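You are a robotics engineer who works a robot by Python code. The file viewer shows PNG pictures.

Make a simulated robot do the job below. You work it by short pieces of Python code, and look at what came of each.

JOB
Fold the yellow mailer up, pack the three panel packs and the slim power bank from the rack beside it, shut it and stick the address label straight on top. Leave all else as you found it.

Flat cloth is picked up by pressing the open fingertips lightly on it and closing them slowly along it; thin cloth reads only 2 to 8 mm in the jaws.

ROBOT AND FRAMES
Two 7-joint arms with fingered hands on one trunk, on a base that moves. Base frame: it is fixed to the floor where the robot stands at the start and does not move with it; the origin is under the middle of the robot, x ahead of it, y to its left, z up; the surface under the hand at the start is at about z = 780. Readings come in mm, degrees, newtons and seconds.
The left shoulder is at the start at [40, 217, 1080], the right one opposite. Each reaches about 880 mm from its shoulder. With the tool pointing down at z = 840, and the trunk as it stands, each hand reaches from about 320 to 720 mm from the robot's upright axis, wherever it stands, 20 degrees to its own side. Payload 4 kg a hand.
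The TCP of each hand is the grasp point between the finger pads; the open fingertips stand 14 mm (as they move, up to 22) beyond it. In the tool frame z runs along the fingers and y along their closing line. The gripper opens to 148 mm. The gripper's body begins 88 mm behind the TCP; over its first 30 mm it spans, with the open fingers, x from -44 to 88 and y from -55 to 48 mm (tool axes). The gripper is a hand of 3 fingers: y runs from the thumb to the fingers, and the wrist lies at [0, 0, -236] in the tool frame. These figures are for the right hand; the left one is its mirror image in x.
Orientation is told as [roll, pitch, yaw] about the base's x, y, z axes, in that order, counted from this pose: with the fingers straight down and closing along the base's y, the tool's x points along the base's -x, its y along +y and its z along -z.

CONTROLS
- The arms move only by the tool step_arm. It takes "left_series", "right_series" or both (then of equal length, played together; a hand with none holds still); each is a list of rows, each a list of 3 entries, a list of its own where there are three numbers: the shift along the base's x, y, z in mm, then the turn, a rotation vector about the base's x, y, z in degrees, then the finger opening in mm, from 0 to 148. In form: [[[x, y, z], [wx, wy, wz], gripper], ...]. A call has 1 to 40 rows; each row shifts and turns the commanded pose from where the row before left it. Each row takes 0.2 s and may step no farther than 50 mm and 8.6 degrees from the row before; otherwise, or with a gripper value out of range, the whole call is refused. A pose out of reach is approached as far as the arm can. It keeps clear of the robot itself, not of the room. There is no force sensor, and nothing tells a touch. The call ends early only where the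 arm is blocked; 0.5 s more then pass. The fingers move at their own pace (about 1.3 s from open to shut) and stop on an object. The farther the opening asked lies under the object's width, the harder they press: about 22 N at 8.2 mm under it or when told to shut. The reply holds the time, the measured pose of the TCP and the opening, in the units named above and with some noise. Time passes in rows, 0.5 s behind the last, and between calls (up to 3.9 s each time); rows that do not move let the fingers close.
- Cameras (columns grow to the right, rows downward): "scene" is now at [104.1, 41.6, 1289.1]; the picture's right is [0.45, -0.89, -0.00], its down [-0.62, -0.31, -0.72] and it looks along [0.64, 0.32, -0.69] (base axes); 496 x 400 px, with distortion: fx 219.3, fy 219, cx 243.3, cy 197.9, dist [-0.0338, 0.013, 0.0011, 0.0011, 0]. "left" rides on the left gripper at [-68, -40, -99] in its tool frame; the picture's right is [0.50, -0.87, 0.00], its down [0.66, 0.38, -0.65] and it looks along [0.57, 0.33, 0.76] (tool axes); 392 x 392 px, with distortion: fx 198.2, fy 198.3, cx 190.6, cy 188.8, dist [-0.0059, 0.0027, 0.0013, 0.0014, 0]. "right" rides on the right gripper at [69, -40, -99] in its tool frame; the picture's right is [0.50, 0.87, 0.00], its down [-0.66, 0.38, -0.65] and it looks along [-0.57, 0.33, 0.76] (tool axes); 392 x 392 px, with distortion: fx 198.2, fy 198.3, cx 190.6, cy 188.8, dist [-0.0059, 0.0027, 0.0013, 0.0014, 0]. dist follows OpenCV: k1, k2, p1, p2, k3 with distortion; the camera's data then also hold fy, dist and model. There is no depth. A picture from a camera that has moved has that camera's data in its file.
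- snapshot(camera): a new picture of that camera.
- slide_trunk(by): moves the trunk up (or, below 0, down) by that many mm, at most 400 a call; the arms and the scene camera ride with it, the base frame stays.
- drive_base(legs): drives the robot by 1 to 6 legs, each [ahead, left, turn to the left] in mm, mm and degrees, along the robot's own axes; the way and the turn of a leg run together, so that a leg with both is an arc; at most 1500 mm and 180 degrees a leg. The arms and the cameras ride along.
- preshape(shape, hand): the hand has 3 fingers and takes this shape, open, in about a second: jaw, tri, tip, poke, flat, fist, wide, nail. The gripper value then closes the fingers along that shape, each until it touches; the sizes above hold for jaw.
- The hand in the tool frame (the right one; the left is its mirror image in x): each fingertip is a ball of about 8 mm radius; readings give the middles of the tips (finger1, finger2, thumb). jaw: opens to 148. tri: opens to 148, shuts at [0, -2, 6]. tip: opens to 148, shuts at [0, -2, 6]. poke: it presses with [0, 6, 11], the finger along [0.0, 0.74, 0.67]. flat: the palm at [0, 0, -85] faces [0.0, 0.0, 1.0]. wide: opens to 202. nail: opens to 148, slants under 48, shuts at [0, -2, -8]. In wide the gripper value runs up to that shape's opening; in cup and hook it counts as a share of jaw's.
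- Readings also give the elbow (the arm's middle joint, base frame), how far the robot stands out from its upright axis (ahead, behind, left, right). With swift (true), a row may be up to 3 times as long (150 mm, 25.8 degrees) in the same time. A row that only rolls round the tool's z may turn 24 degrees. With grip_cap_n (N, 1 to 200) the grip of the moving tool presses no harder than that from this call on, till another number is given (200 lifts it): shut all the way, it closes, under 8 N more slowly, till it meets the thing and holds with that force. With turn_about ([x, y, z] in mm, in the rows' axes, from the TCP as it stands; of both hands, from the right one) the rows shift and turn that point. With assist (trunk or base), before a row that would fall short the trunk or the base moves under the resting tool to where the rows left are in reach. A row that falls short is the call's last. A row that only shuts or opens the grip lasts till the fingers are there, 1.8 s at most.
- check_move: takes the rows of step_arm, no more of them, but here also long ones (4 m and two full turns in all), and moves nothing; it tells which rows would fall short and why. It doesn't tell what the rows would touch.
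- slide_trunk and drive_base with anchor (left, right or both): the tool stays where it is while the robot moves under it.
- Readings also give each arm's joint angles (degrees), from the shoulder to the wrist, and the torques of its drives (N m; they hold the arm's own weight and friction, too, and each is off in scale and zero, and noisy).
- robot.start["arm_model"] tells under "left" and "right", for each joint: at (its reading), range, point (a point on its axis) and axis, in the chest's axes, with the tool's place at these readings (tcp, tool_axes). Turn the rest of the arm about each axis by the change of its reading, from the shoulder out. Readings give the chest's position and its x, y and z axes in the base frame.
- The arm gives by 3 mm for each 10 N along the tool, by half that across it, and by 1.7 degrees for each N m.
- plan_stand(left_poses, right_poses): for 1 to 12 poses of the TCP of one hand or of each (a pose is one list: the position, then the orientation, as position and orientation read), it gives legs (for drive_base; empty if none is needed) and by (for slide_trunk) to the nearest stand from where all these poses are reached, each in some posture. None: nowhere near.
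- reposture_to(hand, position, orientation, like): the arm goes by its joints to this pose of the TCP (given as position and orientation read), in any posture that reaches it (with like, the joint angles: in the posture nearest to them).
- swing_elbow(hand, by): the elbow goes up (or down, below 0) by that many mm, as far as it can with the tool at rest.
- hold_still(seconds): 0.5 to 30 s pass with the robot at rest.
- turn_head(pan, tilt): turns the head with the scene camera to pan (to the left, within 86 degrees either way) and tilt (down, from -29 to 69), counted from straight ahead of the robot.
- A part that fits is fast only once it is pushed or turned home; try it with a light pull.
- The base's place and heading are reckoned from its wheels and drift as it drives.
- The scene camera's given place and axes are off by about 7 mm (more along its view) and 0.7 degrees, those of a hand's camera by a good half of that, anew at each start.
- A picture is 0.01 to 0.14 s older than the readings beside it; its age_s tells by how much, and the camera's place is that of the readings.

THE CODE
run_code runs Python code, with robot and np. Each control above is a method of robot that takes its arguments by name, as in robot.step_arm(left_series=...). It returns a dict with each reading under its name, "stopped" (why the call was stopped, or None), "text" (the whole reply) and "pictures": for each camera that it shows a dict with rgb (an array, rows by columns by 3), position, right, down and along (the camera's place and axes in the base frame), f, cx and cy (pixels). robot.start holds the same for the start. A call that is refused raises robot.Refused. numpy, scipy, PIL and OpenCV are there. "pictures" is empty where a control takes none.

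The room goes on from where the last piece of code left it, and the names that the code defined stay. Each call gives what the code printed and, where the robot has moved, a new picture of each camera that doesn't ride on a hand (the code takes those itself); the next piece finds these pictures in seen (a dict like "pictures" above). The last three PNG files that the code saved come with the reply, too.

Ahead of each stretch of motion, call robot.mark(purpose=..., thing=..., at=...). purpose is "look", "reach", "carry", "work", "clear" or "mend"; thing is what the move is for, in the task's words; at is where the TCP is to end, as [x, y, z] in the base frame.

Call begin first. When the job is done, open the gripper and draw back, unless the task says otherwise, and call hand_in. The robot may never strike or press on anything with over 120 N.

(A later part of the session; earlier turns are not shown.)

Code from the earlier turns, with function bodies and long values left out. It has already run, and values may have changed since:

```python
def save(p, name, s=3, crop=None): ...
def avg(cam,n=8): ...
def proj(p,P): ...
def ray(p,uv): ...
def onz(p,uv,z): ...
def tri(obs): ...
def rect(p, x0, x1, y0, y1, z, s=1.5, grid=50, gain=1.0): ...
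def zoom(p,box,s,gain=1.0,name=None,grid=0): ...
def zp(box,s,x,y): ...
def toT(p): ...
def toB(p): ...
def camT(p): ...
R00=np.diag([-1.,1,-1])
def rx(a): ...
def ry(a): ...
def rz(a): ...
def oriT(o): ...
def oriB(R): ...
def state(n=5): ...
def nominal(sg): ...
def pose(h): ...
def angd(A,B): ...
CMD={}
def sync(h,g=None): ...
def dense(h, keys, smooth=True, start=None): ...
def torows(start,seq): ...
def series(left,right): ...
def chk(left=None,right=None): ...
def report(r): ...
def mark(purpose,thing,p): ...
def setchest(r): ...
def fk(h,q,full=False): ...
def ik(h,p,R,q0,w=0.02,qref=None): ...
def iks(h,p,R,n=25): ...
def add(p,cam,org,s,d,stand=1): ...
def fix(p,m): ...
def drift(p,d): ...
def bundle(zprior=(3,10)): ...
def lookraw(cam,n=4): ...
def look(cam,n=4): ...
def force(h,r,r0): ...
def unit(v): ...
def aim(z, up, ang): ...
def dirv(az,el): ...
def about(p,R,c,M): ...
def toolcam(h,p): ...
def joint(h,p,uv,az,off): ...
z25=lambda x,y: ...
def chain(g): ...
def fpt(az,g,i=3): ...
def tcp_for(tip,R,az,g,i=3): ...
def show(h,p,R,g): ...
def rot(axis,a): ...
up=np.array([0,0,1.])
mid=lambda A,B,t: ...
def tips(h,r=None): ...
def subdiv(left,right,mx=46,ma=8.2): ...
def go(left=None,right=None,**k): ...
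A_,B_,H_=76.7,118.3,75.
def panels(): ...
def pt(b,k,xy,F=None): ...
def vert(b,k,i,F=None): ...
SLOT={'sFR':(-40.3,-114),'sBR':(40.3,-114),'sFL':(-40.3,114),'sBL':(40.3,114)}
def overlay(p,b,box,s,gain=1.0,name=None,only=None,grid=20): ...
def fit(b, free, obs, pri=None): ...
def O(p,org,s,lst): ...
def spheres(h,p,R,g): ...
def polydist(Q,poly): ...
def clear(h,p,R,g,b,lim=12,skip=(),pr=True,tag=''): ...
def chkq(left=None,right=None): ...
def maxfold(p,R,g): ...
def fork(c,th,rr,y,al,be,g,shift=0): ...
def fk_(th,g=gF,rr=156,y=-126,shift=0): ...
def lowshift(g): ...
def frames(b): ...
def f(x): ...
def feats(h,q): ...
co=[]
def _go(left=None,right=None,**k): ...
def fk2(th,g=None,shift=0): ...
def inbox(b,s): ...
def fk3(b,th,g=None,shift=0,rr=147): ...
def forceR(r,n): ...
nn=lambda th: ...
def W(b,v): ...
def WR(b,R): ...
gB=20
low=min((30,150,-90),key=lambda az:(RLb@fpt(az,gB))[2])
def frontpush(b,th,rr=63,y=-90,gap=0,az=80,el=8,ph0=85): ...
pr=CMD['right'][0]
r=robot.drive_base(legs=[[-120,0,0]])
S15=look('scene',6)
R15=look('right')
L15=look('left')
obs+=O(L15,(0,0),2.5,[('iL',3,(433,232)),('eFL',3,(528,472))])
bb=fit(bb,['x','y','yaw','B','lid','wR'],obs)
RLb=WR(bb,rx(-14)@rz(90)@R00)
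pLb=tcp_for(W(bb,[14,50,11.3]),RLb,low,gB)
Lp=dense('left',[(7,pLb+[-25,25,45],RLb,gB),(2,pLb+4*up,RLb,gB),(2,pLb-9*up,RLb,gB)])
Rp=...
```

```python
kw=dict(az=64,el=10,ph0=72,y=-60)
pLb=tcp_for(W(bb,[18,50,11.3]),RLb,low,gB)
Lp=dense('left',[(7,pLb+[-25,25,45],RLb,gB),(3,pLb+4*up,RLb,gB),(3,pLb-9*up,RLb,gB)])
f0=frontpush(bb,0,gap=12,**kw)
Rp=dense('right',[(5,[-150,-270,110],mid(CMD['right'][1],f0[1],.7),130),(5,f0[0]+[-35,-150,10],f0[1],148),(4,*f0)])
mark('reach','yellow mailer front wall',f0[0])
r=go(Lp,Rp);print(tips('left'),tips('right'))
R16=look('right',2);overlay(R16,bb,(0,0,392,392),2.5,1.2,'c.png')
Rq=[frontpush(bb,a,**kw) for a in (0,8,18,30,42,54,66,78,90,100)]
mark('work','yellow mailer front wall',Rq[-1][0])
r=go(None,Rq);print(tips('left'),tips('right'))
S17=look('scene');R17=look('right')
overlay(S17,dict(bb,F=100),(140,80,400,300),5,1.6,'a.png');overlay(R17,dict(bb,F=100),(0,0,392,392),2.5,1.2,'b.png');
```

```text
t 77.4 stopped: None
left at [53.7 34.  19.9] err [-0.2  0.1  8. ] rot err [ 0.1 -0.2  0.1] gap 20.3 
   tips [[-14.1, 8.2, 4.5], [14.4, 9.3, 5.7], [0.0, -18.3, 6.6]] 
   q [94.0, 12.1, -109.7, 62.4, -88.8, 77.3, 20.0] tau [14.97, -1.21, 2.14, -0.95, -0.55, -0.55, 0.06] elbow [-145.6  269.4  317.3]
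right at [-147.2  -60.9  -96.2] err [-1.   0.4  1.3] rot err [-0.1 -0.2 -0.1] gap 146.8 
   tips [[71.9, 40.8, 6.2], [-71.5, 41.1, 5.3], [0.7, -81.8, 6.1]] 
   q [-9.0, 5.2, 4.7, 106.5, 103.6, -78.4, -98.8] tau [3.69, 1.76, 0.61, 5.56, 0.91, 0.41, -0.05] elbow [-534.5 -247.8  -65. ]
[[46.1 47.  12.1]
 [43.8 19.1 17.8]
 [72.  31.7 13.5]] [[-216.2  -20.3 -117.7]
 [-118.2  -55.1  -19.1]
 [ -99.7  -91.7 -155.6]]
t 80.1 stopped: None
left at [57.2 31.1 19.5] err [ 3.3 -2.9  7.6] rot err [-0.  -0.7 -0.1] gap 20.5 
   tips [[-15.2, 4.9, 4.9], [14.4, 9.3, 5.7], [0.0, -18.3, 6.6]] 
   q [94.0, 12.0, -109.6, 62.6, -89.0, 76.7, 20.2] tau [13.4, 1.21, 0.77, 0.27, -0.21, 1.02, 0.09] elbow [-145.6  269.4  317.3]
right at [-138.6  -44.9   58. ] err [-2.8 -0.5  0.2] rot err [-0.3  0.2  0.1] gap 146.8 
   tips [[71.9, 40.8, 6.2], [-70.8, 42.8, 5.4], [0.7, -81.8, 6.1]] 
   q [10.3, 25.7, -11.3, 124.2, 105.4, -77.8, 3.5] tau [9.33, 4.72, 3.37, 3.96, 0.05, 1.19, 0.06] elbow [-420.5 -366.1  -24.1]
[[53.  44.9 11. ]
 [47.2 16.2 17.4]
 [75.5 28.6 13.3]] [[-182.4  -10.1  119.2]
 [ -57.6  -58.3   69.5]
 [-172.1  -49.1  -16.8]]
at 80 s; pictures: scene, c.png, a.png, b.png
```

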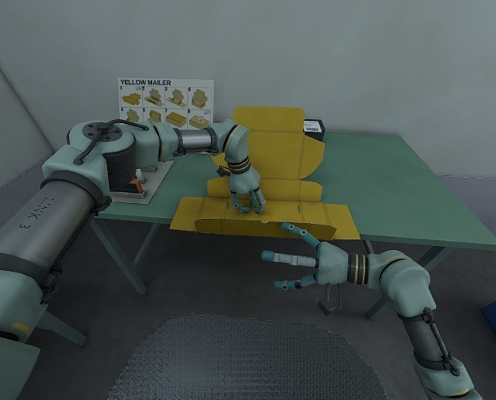

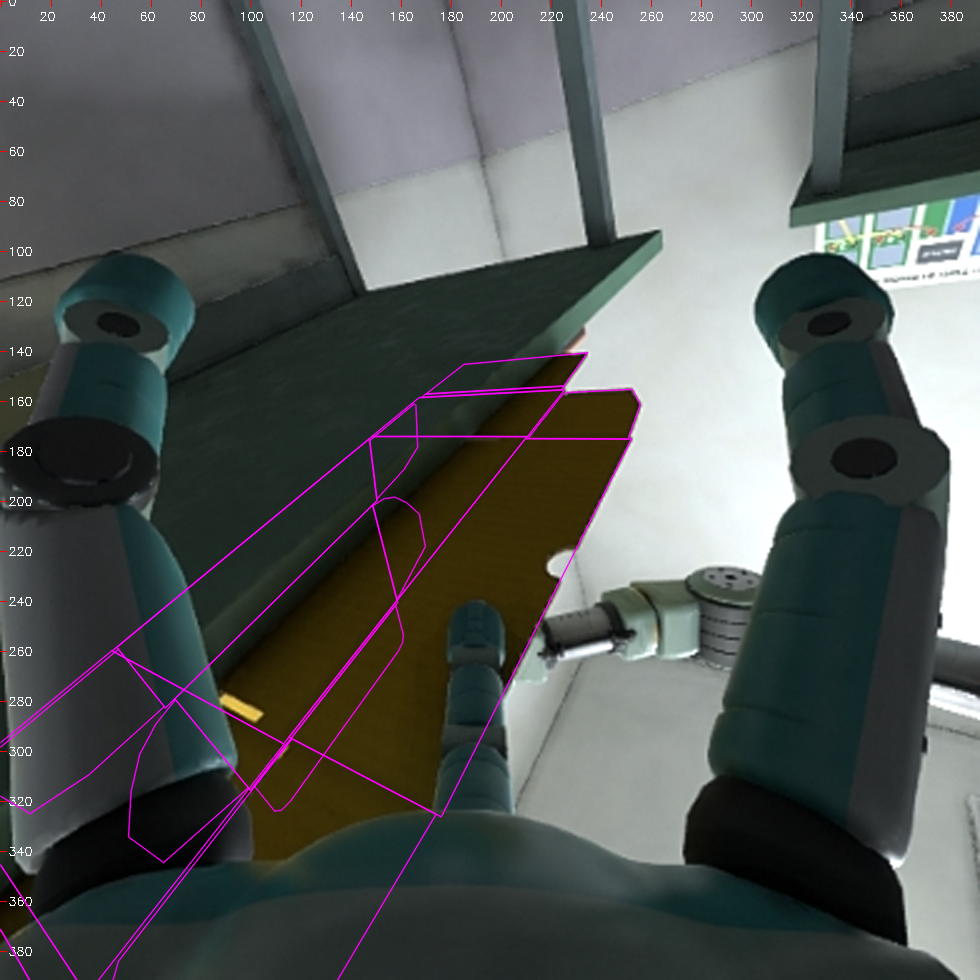

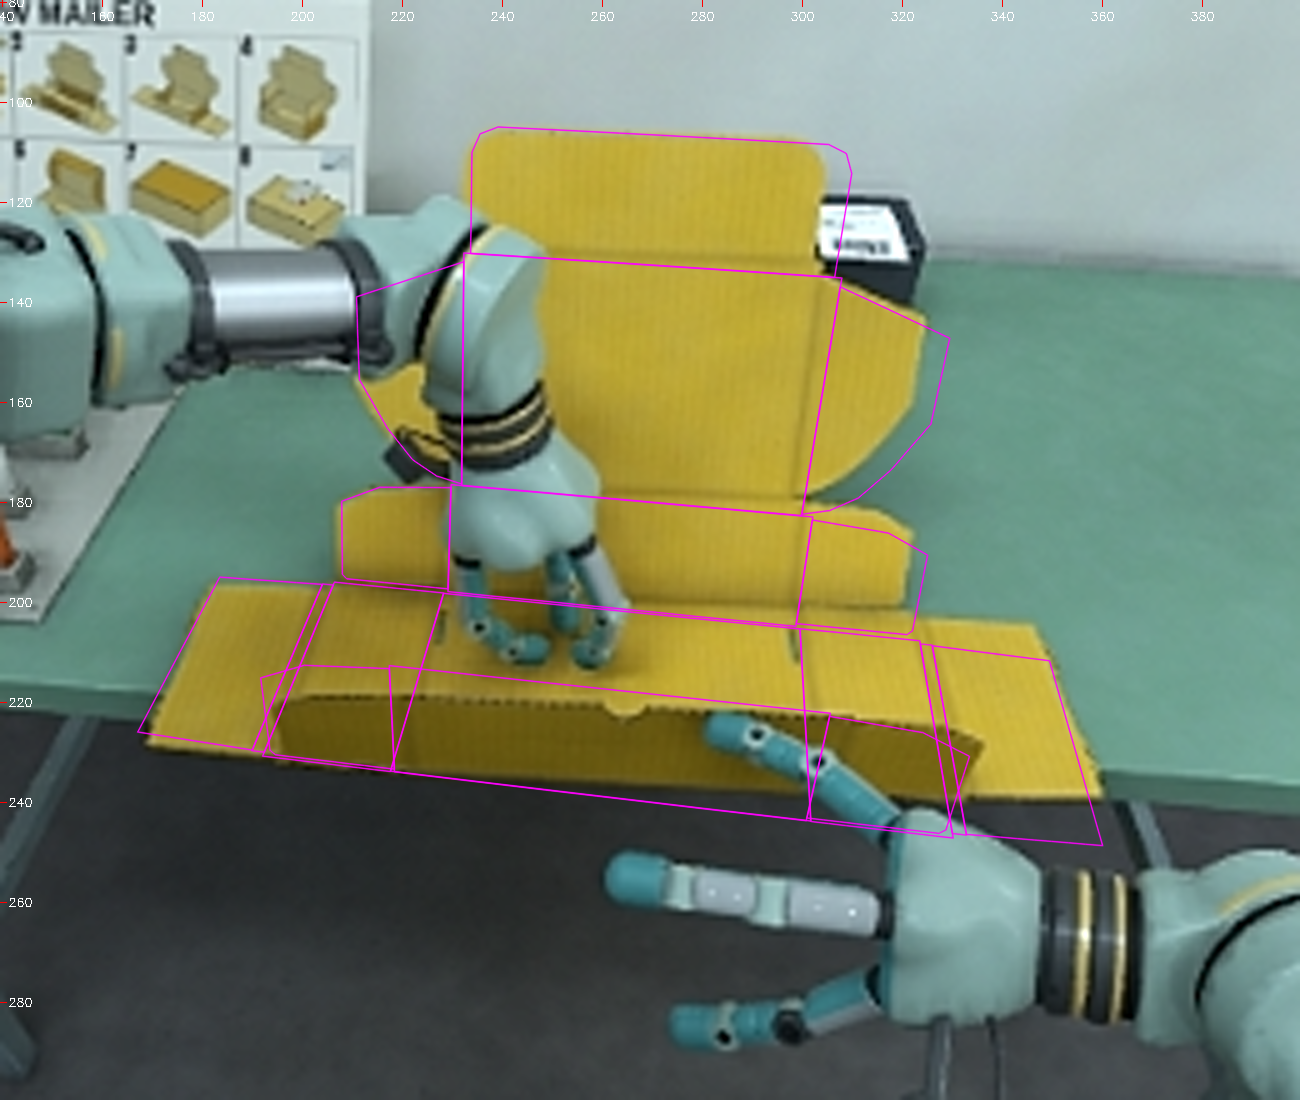

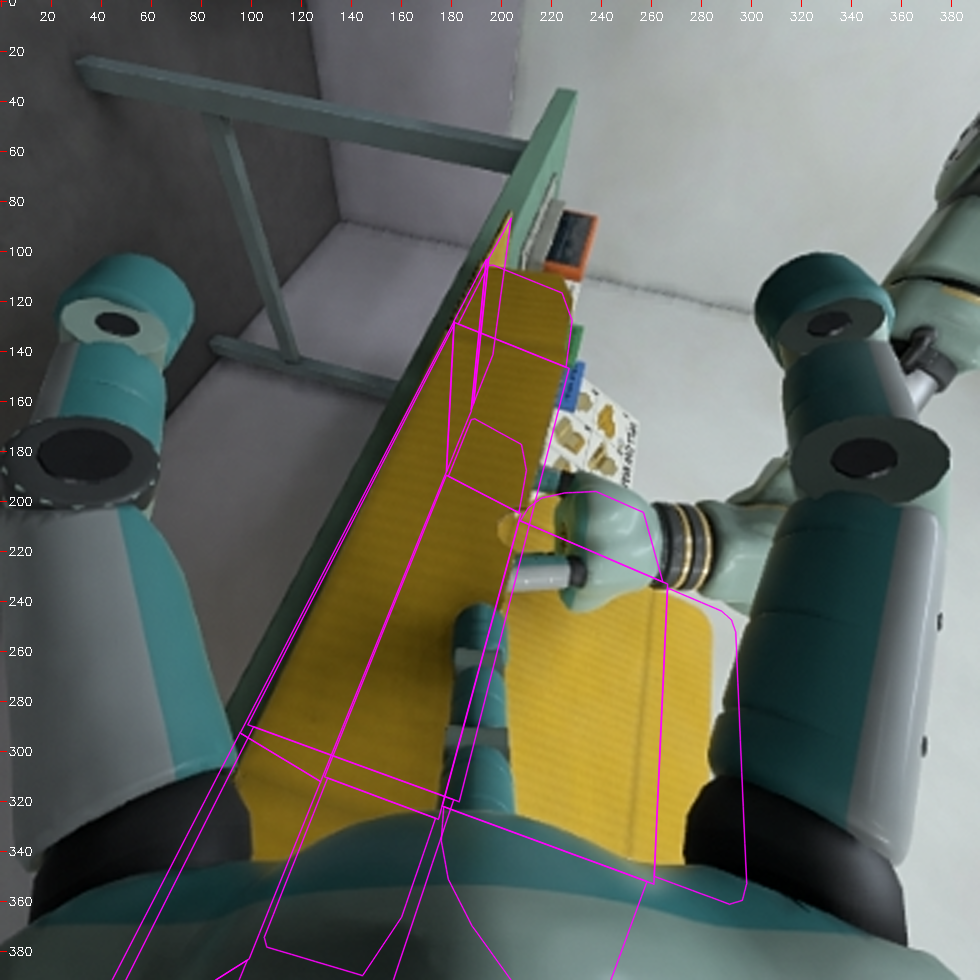

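```python
obs=O(S17,(140,80),5,[('iR',3,(1103,798)),('iR',2,(1034,625)),('iL',3,(147,745)),('iL',2,(217,584)),('eFR',3,(984,742)),('F',(-A_-H_,0),(625,702)),('wR',5,(925,320)),('base',SLOT['sBR'],(794,647)),('base',SLOT['sBL'],(441,627)),('eBR',3,(913,533)),('lid',3,(826,272))])
obs+=O(R17,(0,0),2.5,[('iL',3,(511,212)),('eFL',3,(565,274))])
bb=fit(dict(bb,F=90),['x','y','yaw','B','lid','F','pitch'],obs,{'pitch':2})
overlay(S17,bb,(140,80,400,300),5,1.6,'a.png');
print(tips('right')[1],(tips('right')[1]-pt(bb,'base',(-A_,0)))@rz(bb['yaw']),(tips('left')-pt(bb,'base',(0,0)))@rz(bb['yaw']))
```

```text
{'x': 36.7, 'y': -5.3, 'yaw': 1.8, 'B': 58.6, 'lid': 23.4, 'F': 82.6, 'pitch': -0.5} rms 0.46
[-57.6 -58.3  69.5] [-19.2 -50.   66.4] [[17.9 49.6  8.5]
 [11.2 21.2 14.9]
 [39.8 32.7 10.8]]
at 80 s; pictures: a.png
```

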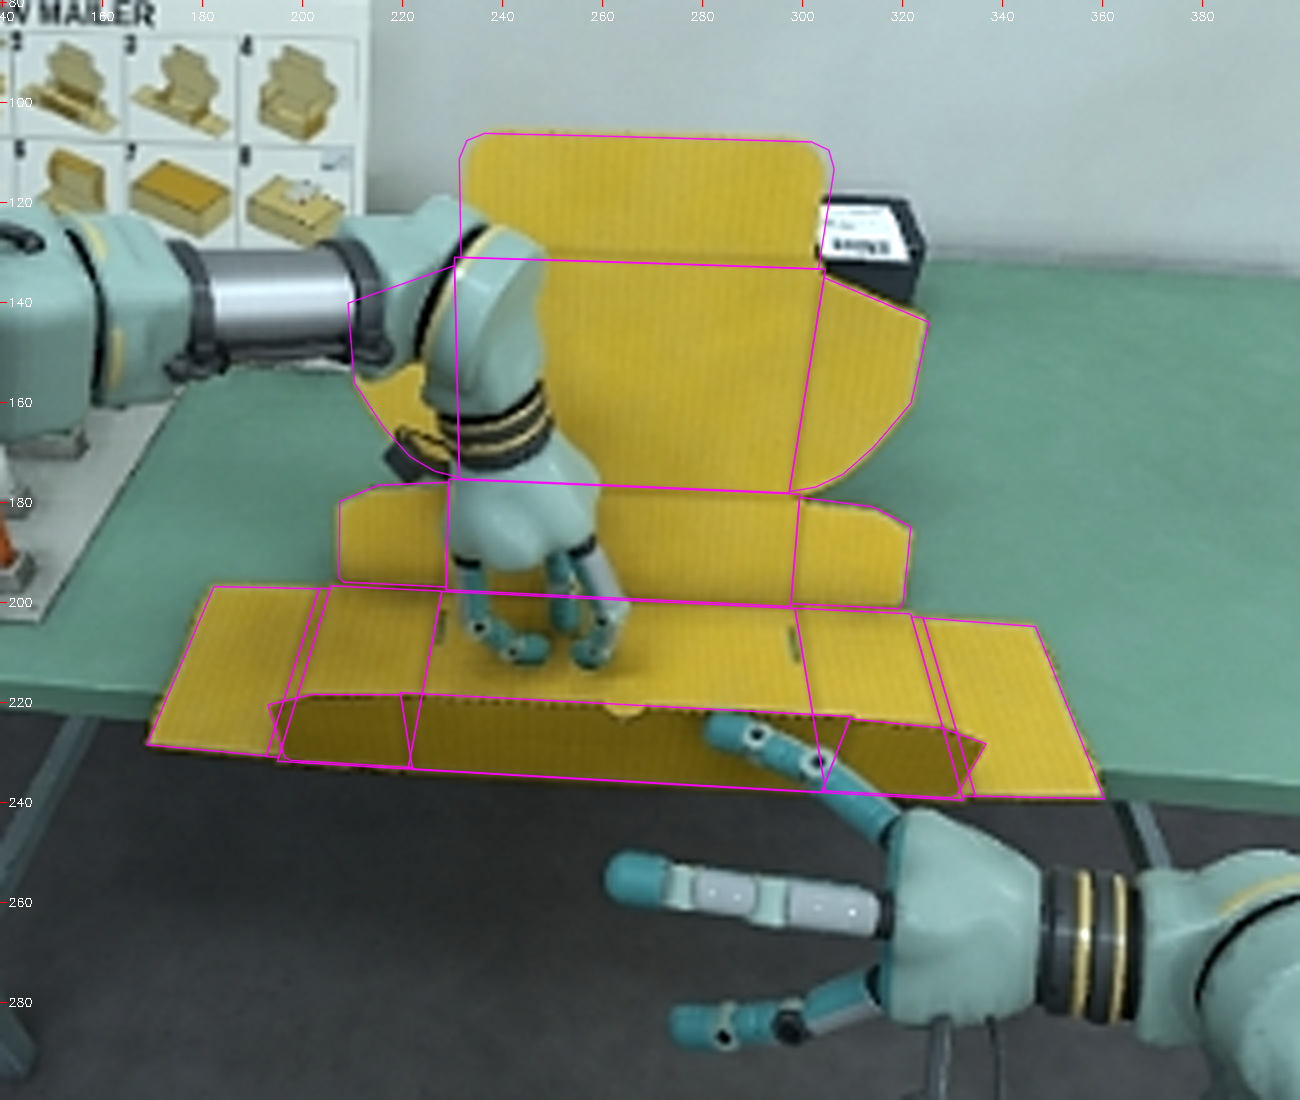

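```python
bb.update(B=70,lid=7,pitch=0)
p,R,g=CMD['left'];tipc=p+R@fpt(low,g)
RLv=rz(-2.5)@rz(90)@R00
pLv=tcp_for(tipc+[2,-2,-1.5],RLv,low,gB)
Lp=dense('left',[(3,pLv,RLv,gB)])
Rq=[frontpush(bb,a,**dict(kw,y=y)) for a,y in ((86,-46),(88,-38),(92,-32),(100,-30),(110,-30),(120,-30),(130,-30))]
for a in (130,145,158): clear('left',pLv+[0,0,10],RLv,gB,dict(bb,F=a),12,tag=a)
mark('work','yellow mailer front wall',Rq[-1][0])
r=go(Lp,Rq);print(tips('left'),tips('right'))
S18=look('scene');R18=look('right');L18=look('left')
overlay(S18,dict(bb,F=128),(140,140,400,300),5,1.6,'a.png');overlay(L18,dict(bb,F=128),(0,0,392,392),2.5,1.2,'b.png');
```

```text
130 left [56. 30. 17.] {'base': 'f30_tip -1', 'table': 'f30_tip 2'}
145 left [56. 30. 17.] {'base': 'f30_tip -1', 'F': 'f30_mid 1', 'table': 'f30_tip 2'}
158 left [56. 30. 17.] {'base': 'f30_tip -1', 'F': 'f30_mid -3', 'table': 'f30_tip 2'}
t 82.4 stopped: None
left at [59.8 27.1 18.8] err [ 4. -3. 12.] rot err [ 0.1 -0.5 -0.2] gap 20.8 
   tips [[-16.3, 9.9, 5.6], [15.0, 7.6, 5.6], [0.0, -18.3, 6.6]] 
   q [96.8, 1.9, -117.4, 54.7, -93.3, 85.5, 20.1] tau [9.04, 1.88, -1.28, 1.05, 0.21, 1.22, 0.16] elbow [-145.7  207.2  328.9]
right at [-89.2 -29.1  79.9] err [-1.3 -1.7  2.1] rot err [ 0.  -0.3 -0. ] gap 146.5 
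   tips [[71.9, 40.8, 6.2], [-70.0, 39.9, 5.4], [0.7, -81.8, 6.1]] 
   q [27.0, 27.5, -21.1, 111.3, 114.4, -80.7, 21.7] tau [11.0, 4.58, 2.98, 2.63, 0.16, 0.62, 0.18] elbow [-334.5 -373.3   17.9]
[[50.8 43.8 13.2]
 [51.6 12.5 13.1]
 [78.2 26.2 12.4]] [[-111.9    2.7  153. ]
 [ -10.9  -38.9   62.3]
 [-145.1  -33.9   20.1]]
at 82 s; pictures: scene, a.png, b.png
```

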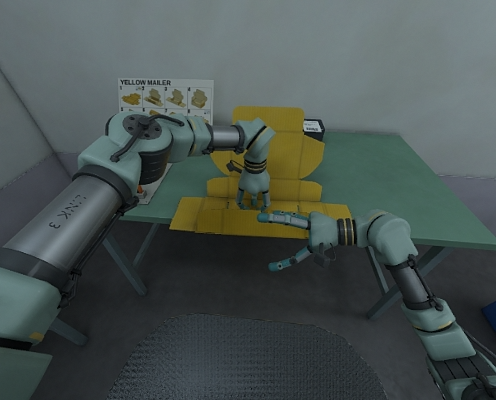

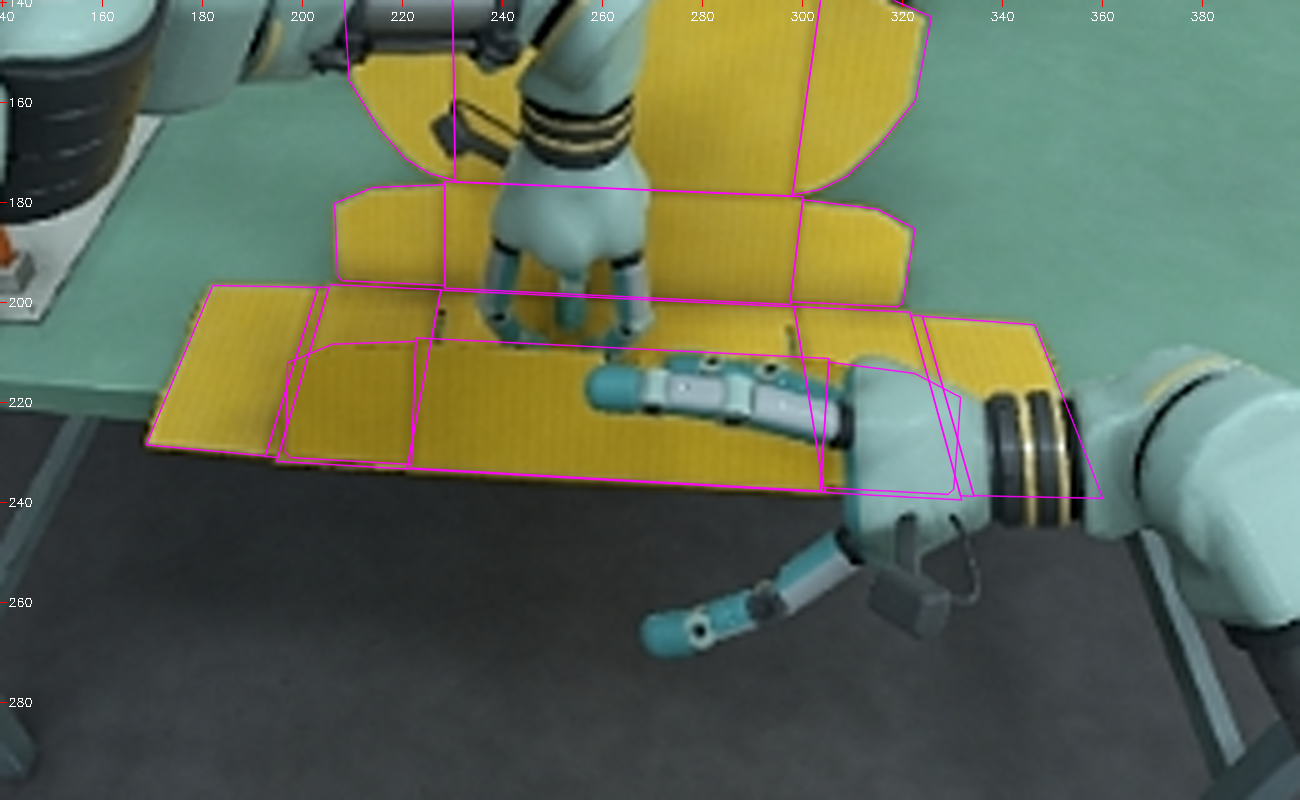

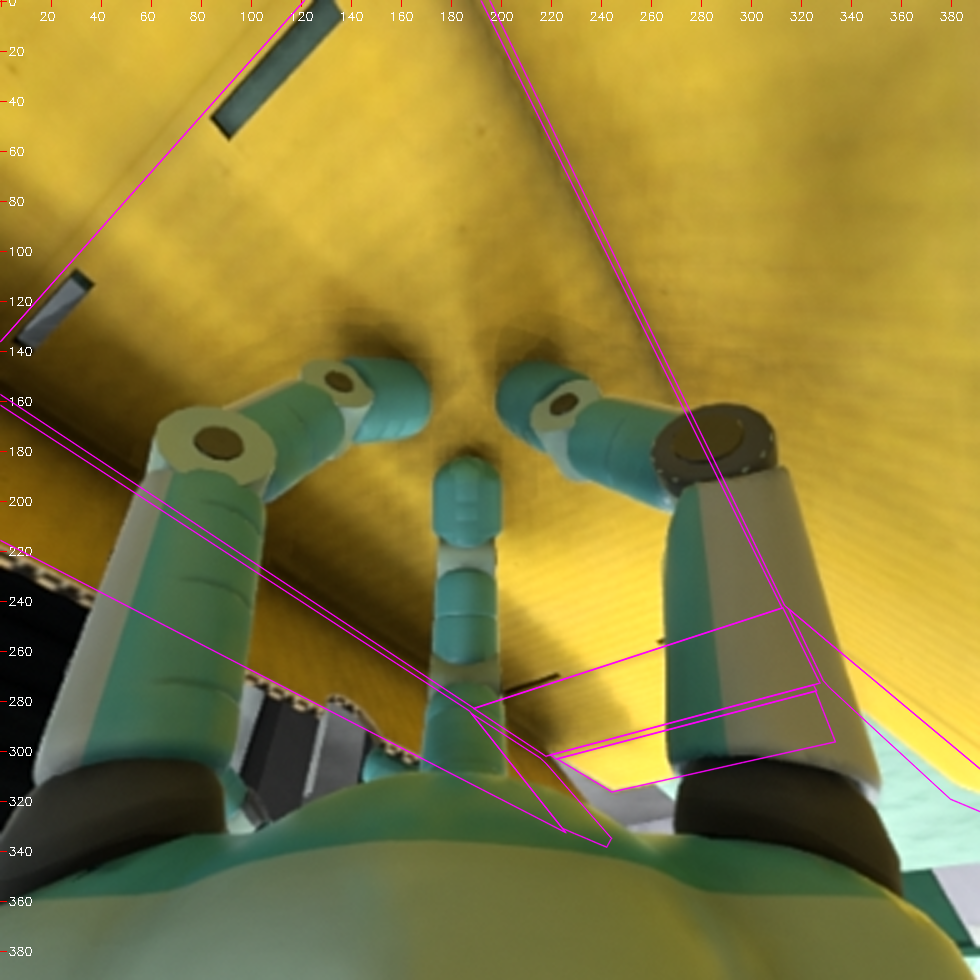

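```python
def wrench(h,r,pt_,n):
    # force along n at the point pt_, from the wrist torques
    q=r[h+'_joint angles'];t=r[h+'_joint torques'];P,R,pts,axs=fk(h,q,True);g,_=feats(h,q);off=P-pose(h)[0]
    J=np.array([np.cross(axs[i],(pt_+off-pts[5])/1000)@n for i in (4,5)]);c=CO[h]
    d=np.array([t[4+i]-g[i]*c[i][0]-c[i][1] for i in range(2)]);return d@J/(J@J)
CO={'right':co}
nF=lambda th:np.array([np.sin(np.radians(th)),0,np.cos(np.radians(th))])
print('F at 130',wrench('right',r,tips('right')[1],nF(126)))
kw['y']=-30
Rq=[frontpush(bb,a,**kw) for a in (138,145,152)]
r=go(dense('left',[(3,CMD['left'][0]+[5,0,2],None,None)]),Rq);print(tips('left'),tips('right'))
print('F',wrench('right',r,tips('right')[1],nF(148)))
L18=look('left');overlay(L18,dict(bb,F=148),(0,0,392,392),2.5,1.2,'b.png');
```

```text
F at 130 2.5853157619704406
t 83.7 stopped: None
left at [61.7 27.6 18.7] err [ 0.9 -2.4  9.9] rot err [ 0.2 -0.5 -0.2] gap 20.6 
   tips [[-16.1, 11.2, 6.8], [16.2, 10.2, 6.1], [0.0, -18.3, 6.6]] 
   q [96.4, 1.4, -117.5, 53.0, -93.0, 86.0, 18.8] tau [10.94, 1.9, -0.79, -0.46, -0.25, 0.7, 0.1] elbow [-149.1  203.6  326.9]
right at [-63.4 -27.9  85.7] err [-1.5 -3.7  4.7] rot err [-0.3 -0.4 -0.6] gap 146.5 
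   tips [[71.9, 40.8, 6.2], [-65.2, 39.1, 7.5], [0.7, -81.8, 6.1]] 
   q [34.2, 28.1, -25.8, 104.3, 118.0, -82.3, 34.8] tau [10.58, 3.61, 1.19, 0.65, -0.92, 0.08, 0.27] elbow [-301.5 -377.2   46.4]
[[51.3 44.3 11.8]
 [50.8 12.  12.4]
 [80.  26.8 12.2]] [[ -66.3    5.8  161.4]
 [   4.7  -37.6   52.4]
 [-132.4  -31.    41.5]]
F 8.372922787353994
at 84 s; pictures: scene, b.png
```

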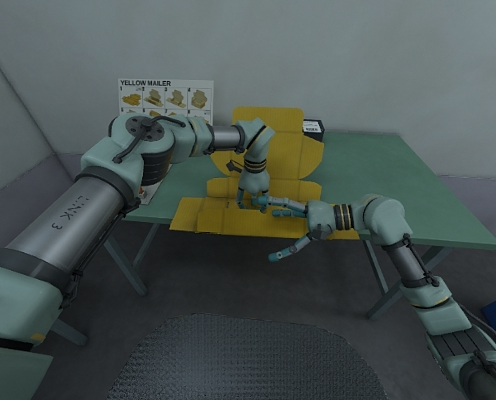

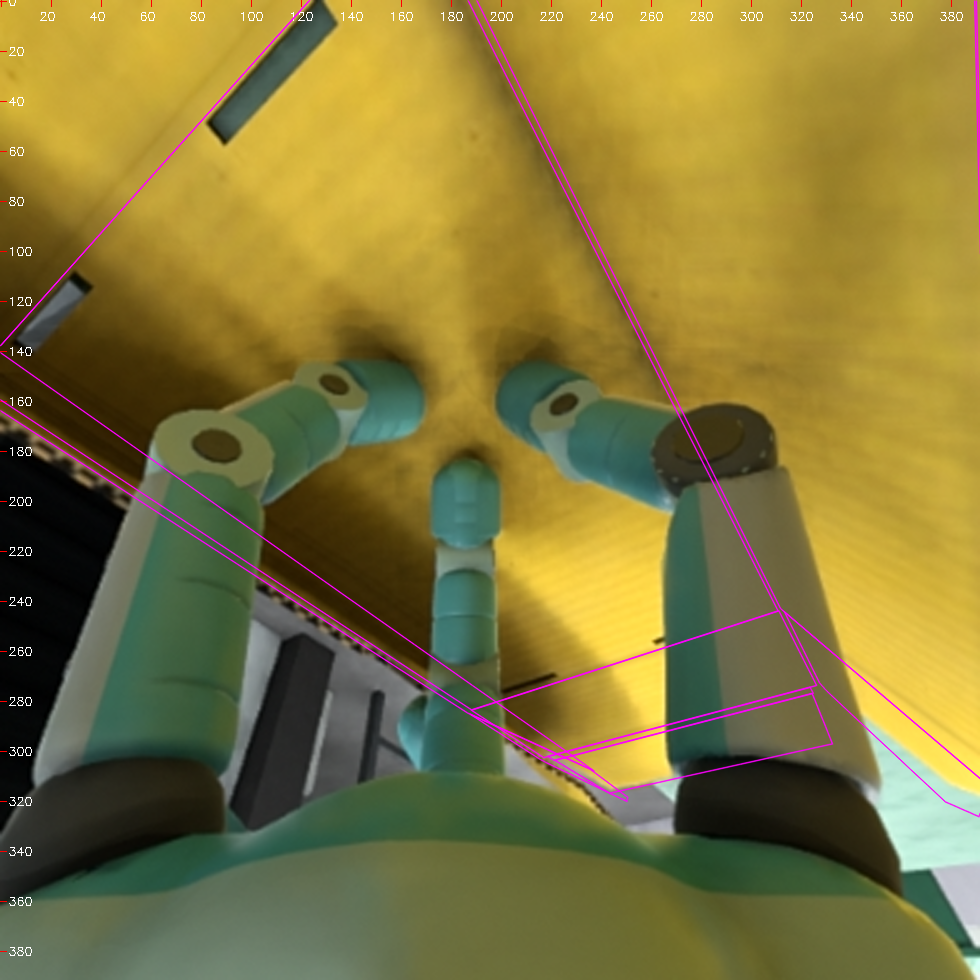

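```python
def earpush(b,k,th,wall,R,az,ln=58,ht=25,gap=0,g=148):
    s=-1 if k[1]=='F' else 1;t=1 if k[2]=='L' else -1
    c=dict(b);c[k]=th;c[k[1]]=wall
    tip=pt(c,k,(s*(A_+ht),t*(115.5+ln),-(2.5+9+gap)))
    return (tcp_for(tip,R,az,g),R,g),c
bb.update(F=70,B=70,lid=7)
RVF=WR(bb,rx(-6)@ry(-14)@rz(-60)@R00);RVB=WR(bb,rx(-6)@ry(4)@rz(-60)@R00)
print(RVF[:,2],RVF@fpt(30,148))
for th,w in ((0,72),(20,80),(45,80),(70,77),(90,72),(115,68),(138,65)):
    s,c=earpush(bb,'eFR',th,w,RVF,30);clear('right',*s,c,14,tag=('F',th))
bb2=dict(bb,eFR=70)
for yw in (0,-20,20):
  R=rz(yw)@RVB
  for th,w in ((0,72),(20,86),(45,84),(70,78),(90,72),(115,68),(138,65)):
    s,c=earpush(bb2,'eBR',th,w,R,30);clear('right',*s,c,14,tag=('B',yw,th))
```

```text
[ 0.2 -0.1 -1. ] [ -1.1  80.9 -14.4]
('F', 0) right [ -53. -263.   39.] {'eFR': 'f30_mid -4'}
('F', 20) right [ -30. -263.   45.] {'eFR': 'f30_tip 0'}
('F', 45) right [  -7. -253.   49.] {'eFR': 'f30_tip 0'}
('F', 70) right [   9. -234.   54.] {'eFR': 'f30_tip 0'}
('F', 90) right [  12. -215.   60.] {'eFR': 'f30_tip 0'}
('F', 115) right [   9. -190.   64.] {'eFR': 'f30_tip 0'}
('F', 138) right [  -3. -168.   62.] {'eFR': 'f30_tip 0'}
('B', 0, 0) right [ 142. -257.   39.] {'eBR': 'f30_mid -10'}
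('B', 0, 20) right [ 116. -258.   45.] {'eBR': 'f30_mid -0'}
('B', 0, 45) right [  92. -250.   47.] {'eBR': 'f30_mid -0'}
('B', 0, 70) right [  77. -232.   54.] {'eBR': 'f30_mid -1'}
('B', 0, 90) right [  73. -213.   61.] {'eBR': 'f30_tip 0'}
('B', 0, 115) right [  75. -188.   64.] {'eBR': 'f30_tip 0'}
('B', 0, 138) right [  86. -166.   62.] {'eBR': 'f30_tip 0'}
('B', -20, 0) right [ 114. -253.   39.] {'eBR': 'f30_mid -11'}
('B', -20, 20) right [  88. -254.   45.] {'eBR': 'f30_mid -1'}
('B', -20, 45) right [  64. -246.   47.] {'eBR': 'f30_mid -0'}
('B', -20, 70) right [  49. -228.   54.] {'eBR': 'f30_mid -0'}
('B', -20, 90) right [  45. -209.   61.] {'eBR': 'f30_tip 0'}
('B', -20, 115) right [  47. -184.   64.] {'eBR': 'f30_tip 0'}
('B', -20, 138) right [  58. -162.   62.] {'eBR': 'f30_tip 0'}
('B', 20, 0) right [ 169. -251.   39.] {'eBR': 'f30_mid -9', 'wR': 'body 14'}
('B', 20, 20) right [ 143. -252.   45.] {'eBR': 'f30_mid -0'}
('B', 20, 45) right [ 120. -244.   47.] {'eBR': 'f30_mid -1', 'wR': 'body 5'}
('B', 20, 70) right [ 104. -226.   54.] {'eBR': 'f30_mid -1', 'wR': 'body 4'}
('B', 20, 90) right [ 100. -207.   61.] {'eBR': 'f30_mid -0', 'wR': 'body 12'}
('B', 20, 115) right [ 103. -182.   64.] {'eBR': 'f30_tip 0', 'wR': 'f150_prox 1'}
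('B', 20, 138) right [ 113. -160.   62.] {'eBR': 'f30_tip 0', 'wR': 'f150_prox -9'}
at 84 s; pictures: none, as the robot has not moved
```

```python
Rend=CMD['right'][1]
def ftip(th,gap=0,y=-30):
    t=np.radians(th);return W(bb,np.array([-A_,y,3.5])+63*np.array([-np.cos(t),0,np.sin(t)])-(12.5+gap)*nF(th))
Rp=[(tcp_for(ftip(a),Rend,150,148),Rend,148) for a in (142,130,116,102,88,76,64,54)]
sF0,_=earpush(bb,'eFR',0,70,RVF,30,gap=22)
stage=sF0[0]+[-100,0,25]
Rp+=dense('right',[(3,Rp[-1][0]+[-20,-50,25],mid(Rend,RVF,.25),148),(7,stage,RVF,148)],start=Rp[-1])
for s in Rp[6:]: clear('right',*s,bb,20)
gB=60;RLv=WR(bb,rz(90)@R00);pLv=W(bb,[0,50,18.3])
Lp=[CMD['left']]*7+dense('left',[(2,CMD['left'][0]+[0,0,24],None,20),(6,pLv+16*up,RLv,gB)])
print(chkq(Lp,Rp))
mark('clear','yellow mailer front wall',stage)
r=go(Lp,Rp)
mark('reach','yellow mailer corner flaps',sF0[0])
r=robot.drive_base(legs=[[100,0,0]],anchor='left');setchest(r);sync('right');report(r);print(r['robot x, y, heading'])
S19=look('scene',6);R19=look('right');L19=look('left')
overlay(S19,bb,(130,80,410,320),4.5,1.6,'a.png');overlay(R19,bb,(0,0,392,392),2.5,1.2,'b.png');overlay(L19,bb,(0,0,392,392),2.5,1.0,'c.png');
```

```text
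right [-150.  -27.   92.] {'F': 'f150_tip 6'}
 right [-159.  -27.   84.] {'F': 'f150_tip 17'}
 right [-168.  -42.   96.] {}
 right [-175.  -58.  105.] {}
 right [-179.  -77.  109.] {}
 right [-179.  -98.  108.] {}
 right [-179. -121.  106.] {}
 right [-178. -145.  102.] {}
 right [-178. -172.   95.] {}
 right [-177. -200.   85.] {}
 right [-176. -231.   72.] {}
 right [-175. -263.   56.] {}
every row is in reach
t 89.4 stopped: None
left at [36.2 43.9 33.4] err [ 1.1 -0.8 -0.9] rot err [ 0.2 -0.2 -0.1] gap 59.5 
   tips [[-33.2, 19.1, 6.6], [32.4, 19.1, 5.5], [-1.0, -37.5, 5.9]] 
   q [100.6, 7.4, -116.9, 67.2, -94.2, 84.4, 30.9] tau [23.32, 0.9, 6.05, -1.85, -0.2, -0.01, 0.1] elbow [-149.   242.8  350.7]
right at [-175.1 -264.8   55.9] err [-0.3 -1.6  0.4] rot err [0.2 0.3 0.2] gap 147.2 
   tips [[71.9, 40.8, 6.2], [-71.2, 41.2, 5.9], [0.7, -81.8, 6.1]] 
   q [68.7, 58.0, -66.8, 142.6, 120.2, -132.2, 94.5] tau [9.68, 3.23, 4.79, 0.07, 0.03, -0.14, 0.04] elbow [-299.6 -509.7  231.8]
t 92.2 stopped: None
left at [36.3 44.3 33.6] err [ 1.2 -0.3 -0.7] rot err [ 0.2 -0.2 -0.2] gap 59.5 
   tips [[-33.2, 19.1, 6.6], [32.4, 19.1, 5.5], [-1.0, -37.5, 5.9]] 
   q [104.8, 14.3, -116.8, 96.6, -99.7, 77.9, 55.7] tau [19.98, 0.49, 7.06, -1.47, -0.15, 0.03, 0.09] elbow [-55.6 284.7 378.2]
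right at [ -74.  -264.4   55.9] err [0. 0. 0.] rot err [0. 0. 0.] gap 147.2 
   tips [[71.9, 40.8, 6.2], [-71.2, 41.2, 5.9], [0.7, -81.8, 6.1]] 
   q [68.3, 58.0, -66.9, 142.5, 119.7, -132.3, 94.4] tau [9.41, 3.2, 4.68, -0.16, -0.21, -0.15, -0.07] elbow [-199.5 -506.6  232.1]
[-56.7, 470.1, -16.9]
at 92 s; pictures: scene, a.png, b.png, c.png
```

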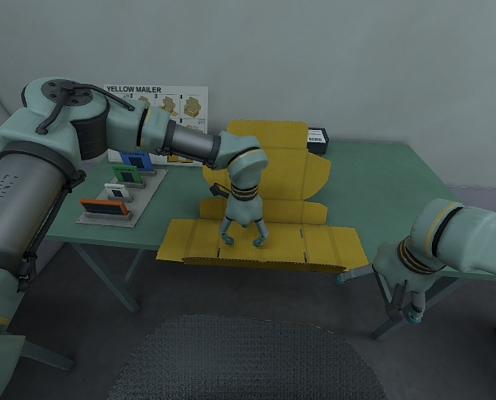

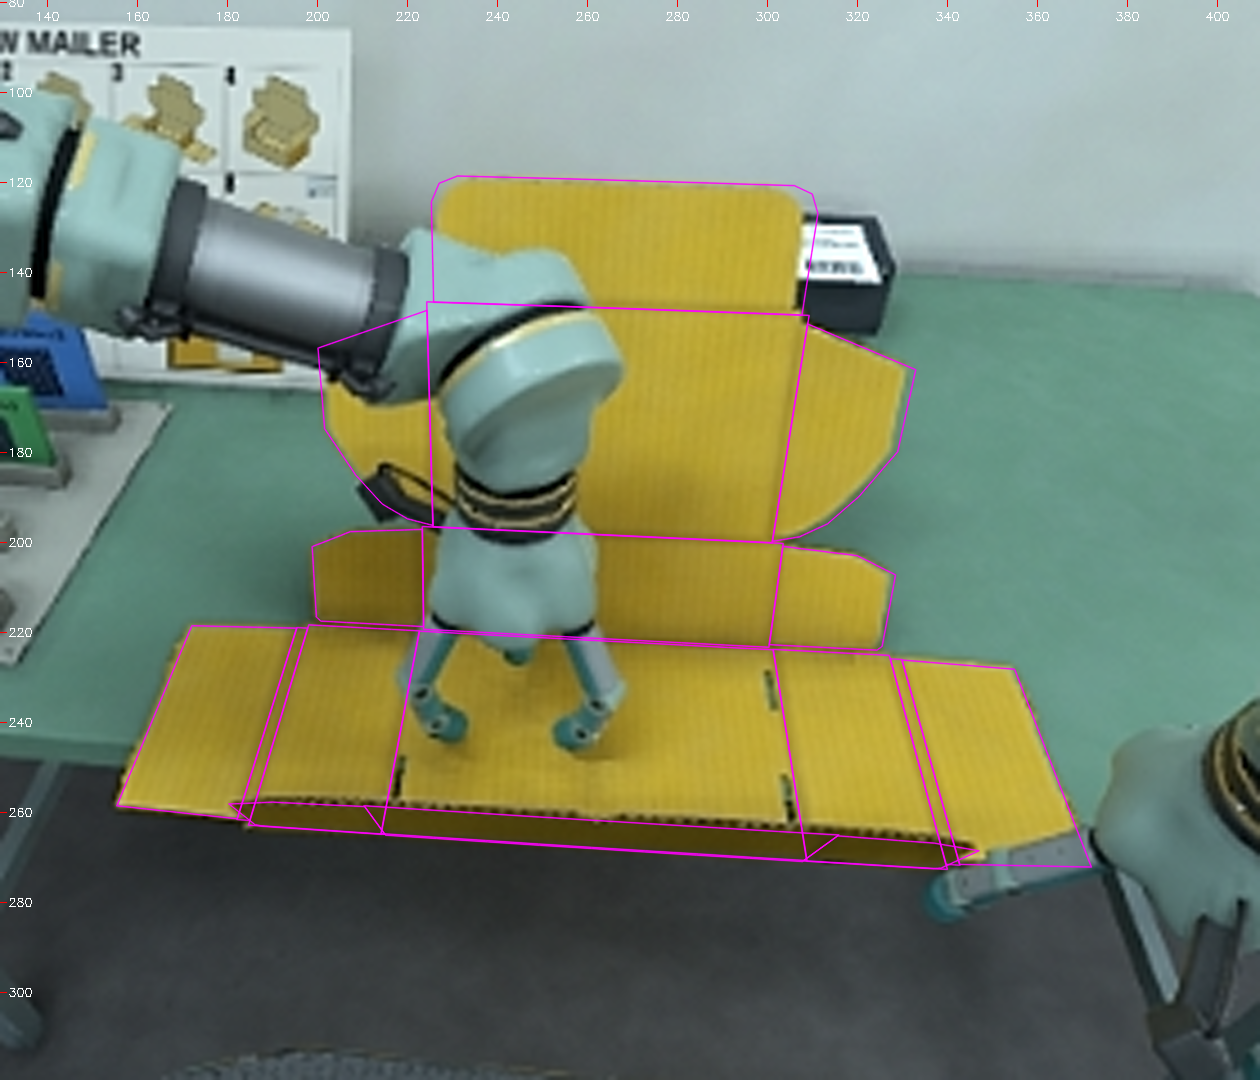

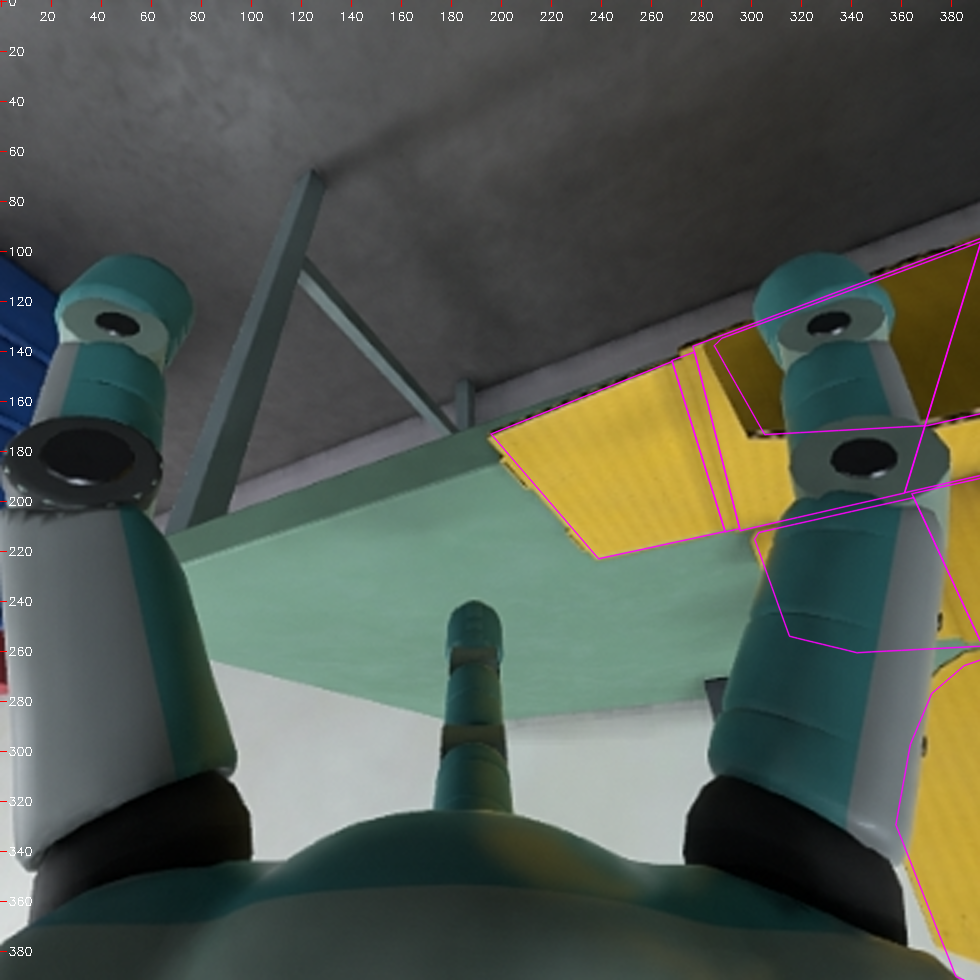

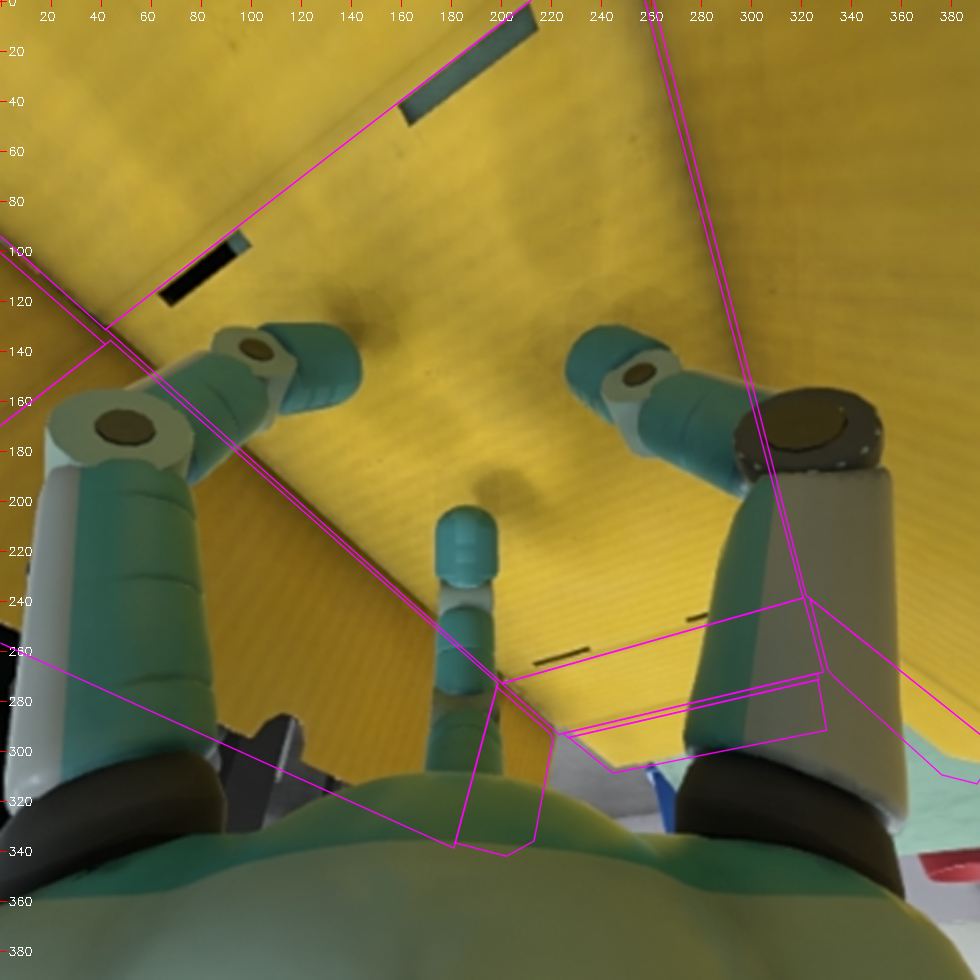

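```python
bb.update(F=71,B=69,lid=6)
Lp=dense('left',[(2,pLv-8*up,RLv,gB)])
sched=[(8,76),(22,80),(38,80),(54,79),(70,77),(86,73),(102,70),(118,68),(132,66),(143,64)]
Rp=dense('right',[(3,*earpush(bb,'eFR',0,71,RVF,30,gap=6)[0])])+[earpush(bb,'eFR',t,w,RVF,30)[0] for t,w in sched]
print(chkq(Lp,Rp))
mark('work','yellow mailer front right flap',Rp[-1][0])
r=go(Lp,Rp)
S20=look('scene');R20=look('right');L20=look('left')
c=dict(bb,eFR=140,F=66)
overlay(S20,c,(200,170,400,310),6,1.6,'a.png');overlay(R20,c,(0,0,392,392),2.5,1.2,'b.png');overlay(L20,c,(0,0,392,392),2.5,1.0,'c.png');
```

```text
every row is in reach
t 96.4 stopped: None
left at [35.7 45.  19. ] err [0.6 0.4 8.7] rot err [-0.2  0.  -0.1] gap 61.2 
   tips [[-32.9, 19.0, 4.7], [32.4, 19.1, 5.5], [-1.0, -37.5, 5.9]] 
   q [102.6, 14.1, -117.3, 95.9, -100.9, 76.5, 56.4] tau [12.96, -1.42, 1.95, -0.13, -0.15, -0.11, 0.07] elbow [-57.1 284.2 365.2]
right at [  -7.7 -163.    62.5] err [-0.7  1.4  1.8] rot err [-0.   0.1  0. ] gap 147.3 
   tips [[70.9, 39.8, 5.8], [-71.2, 41.2, 5.9], [0.7, -81.8, 6.1]] 
   q [76.5, 37.5, -75.3, 127.1, 120.4, -134.7, 101.9] tau [14.17, 0.24, 5.4, 0.26, 0.1, -0.08, -0.04] elbow [-108.3 -409.6  237.5]
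at 96 s; pictures: scene, a.png, b.png, c.png
```

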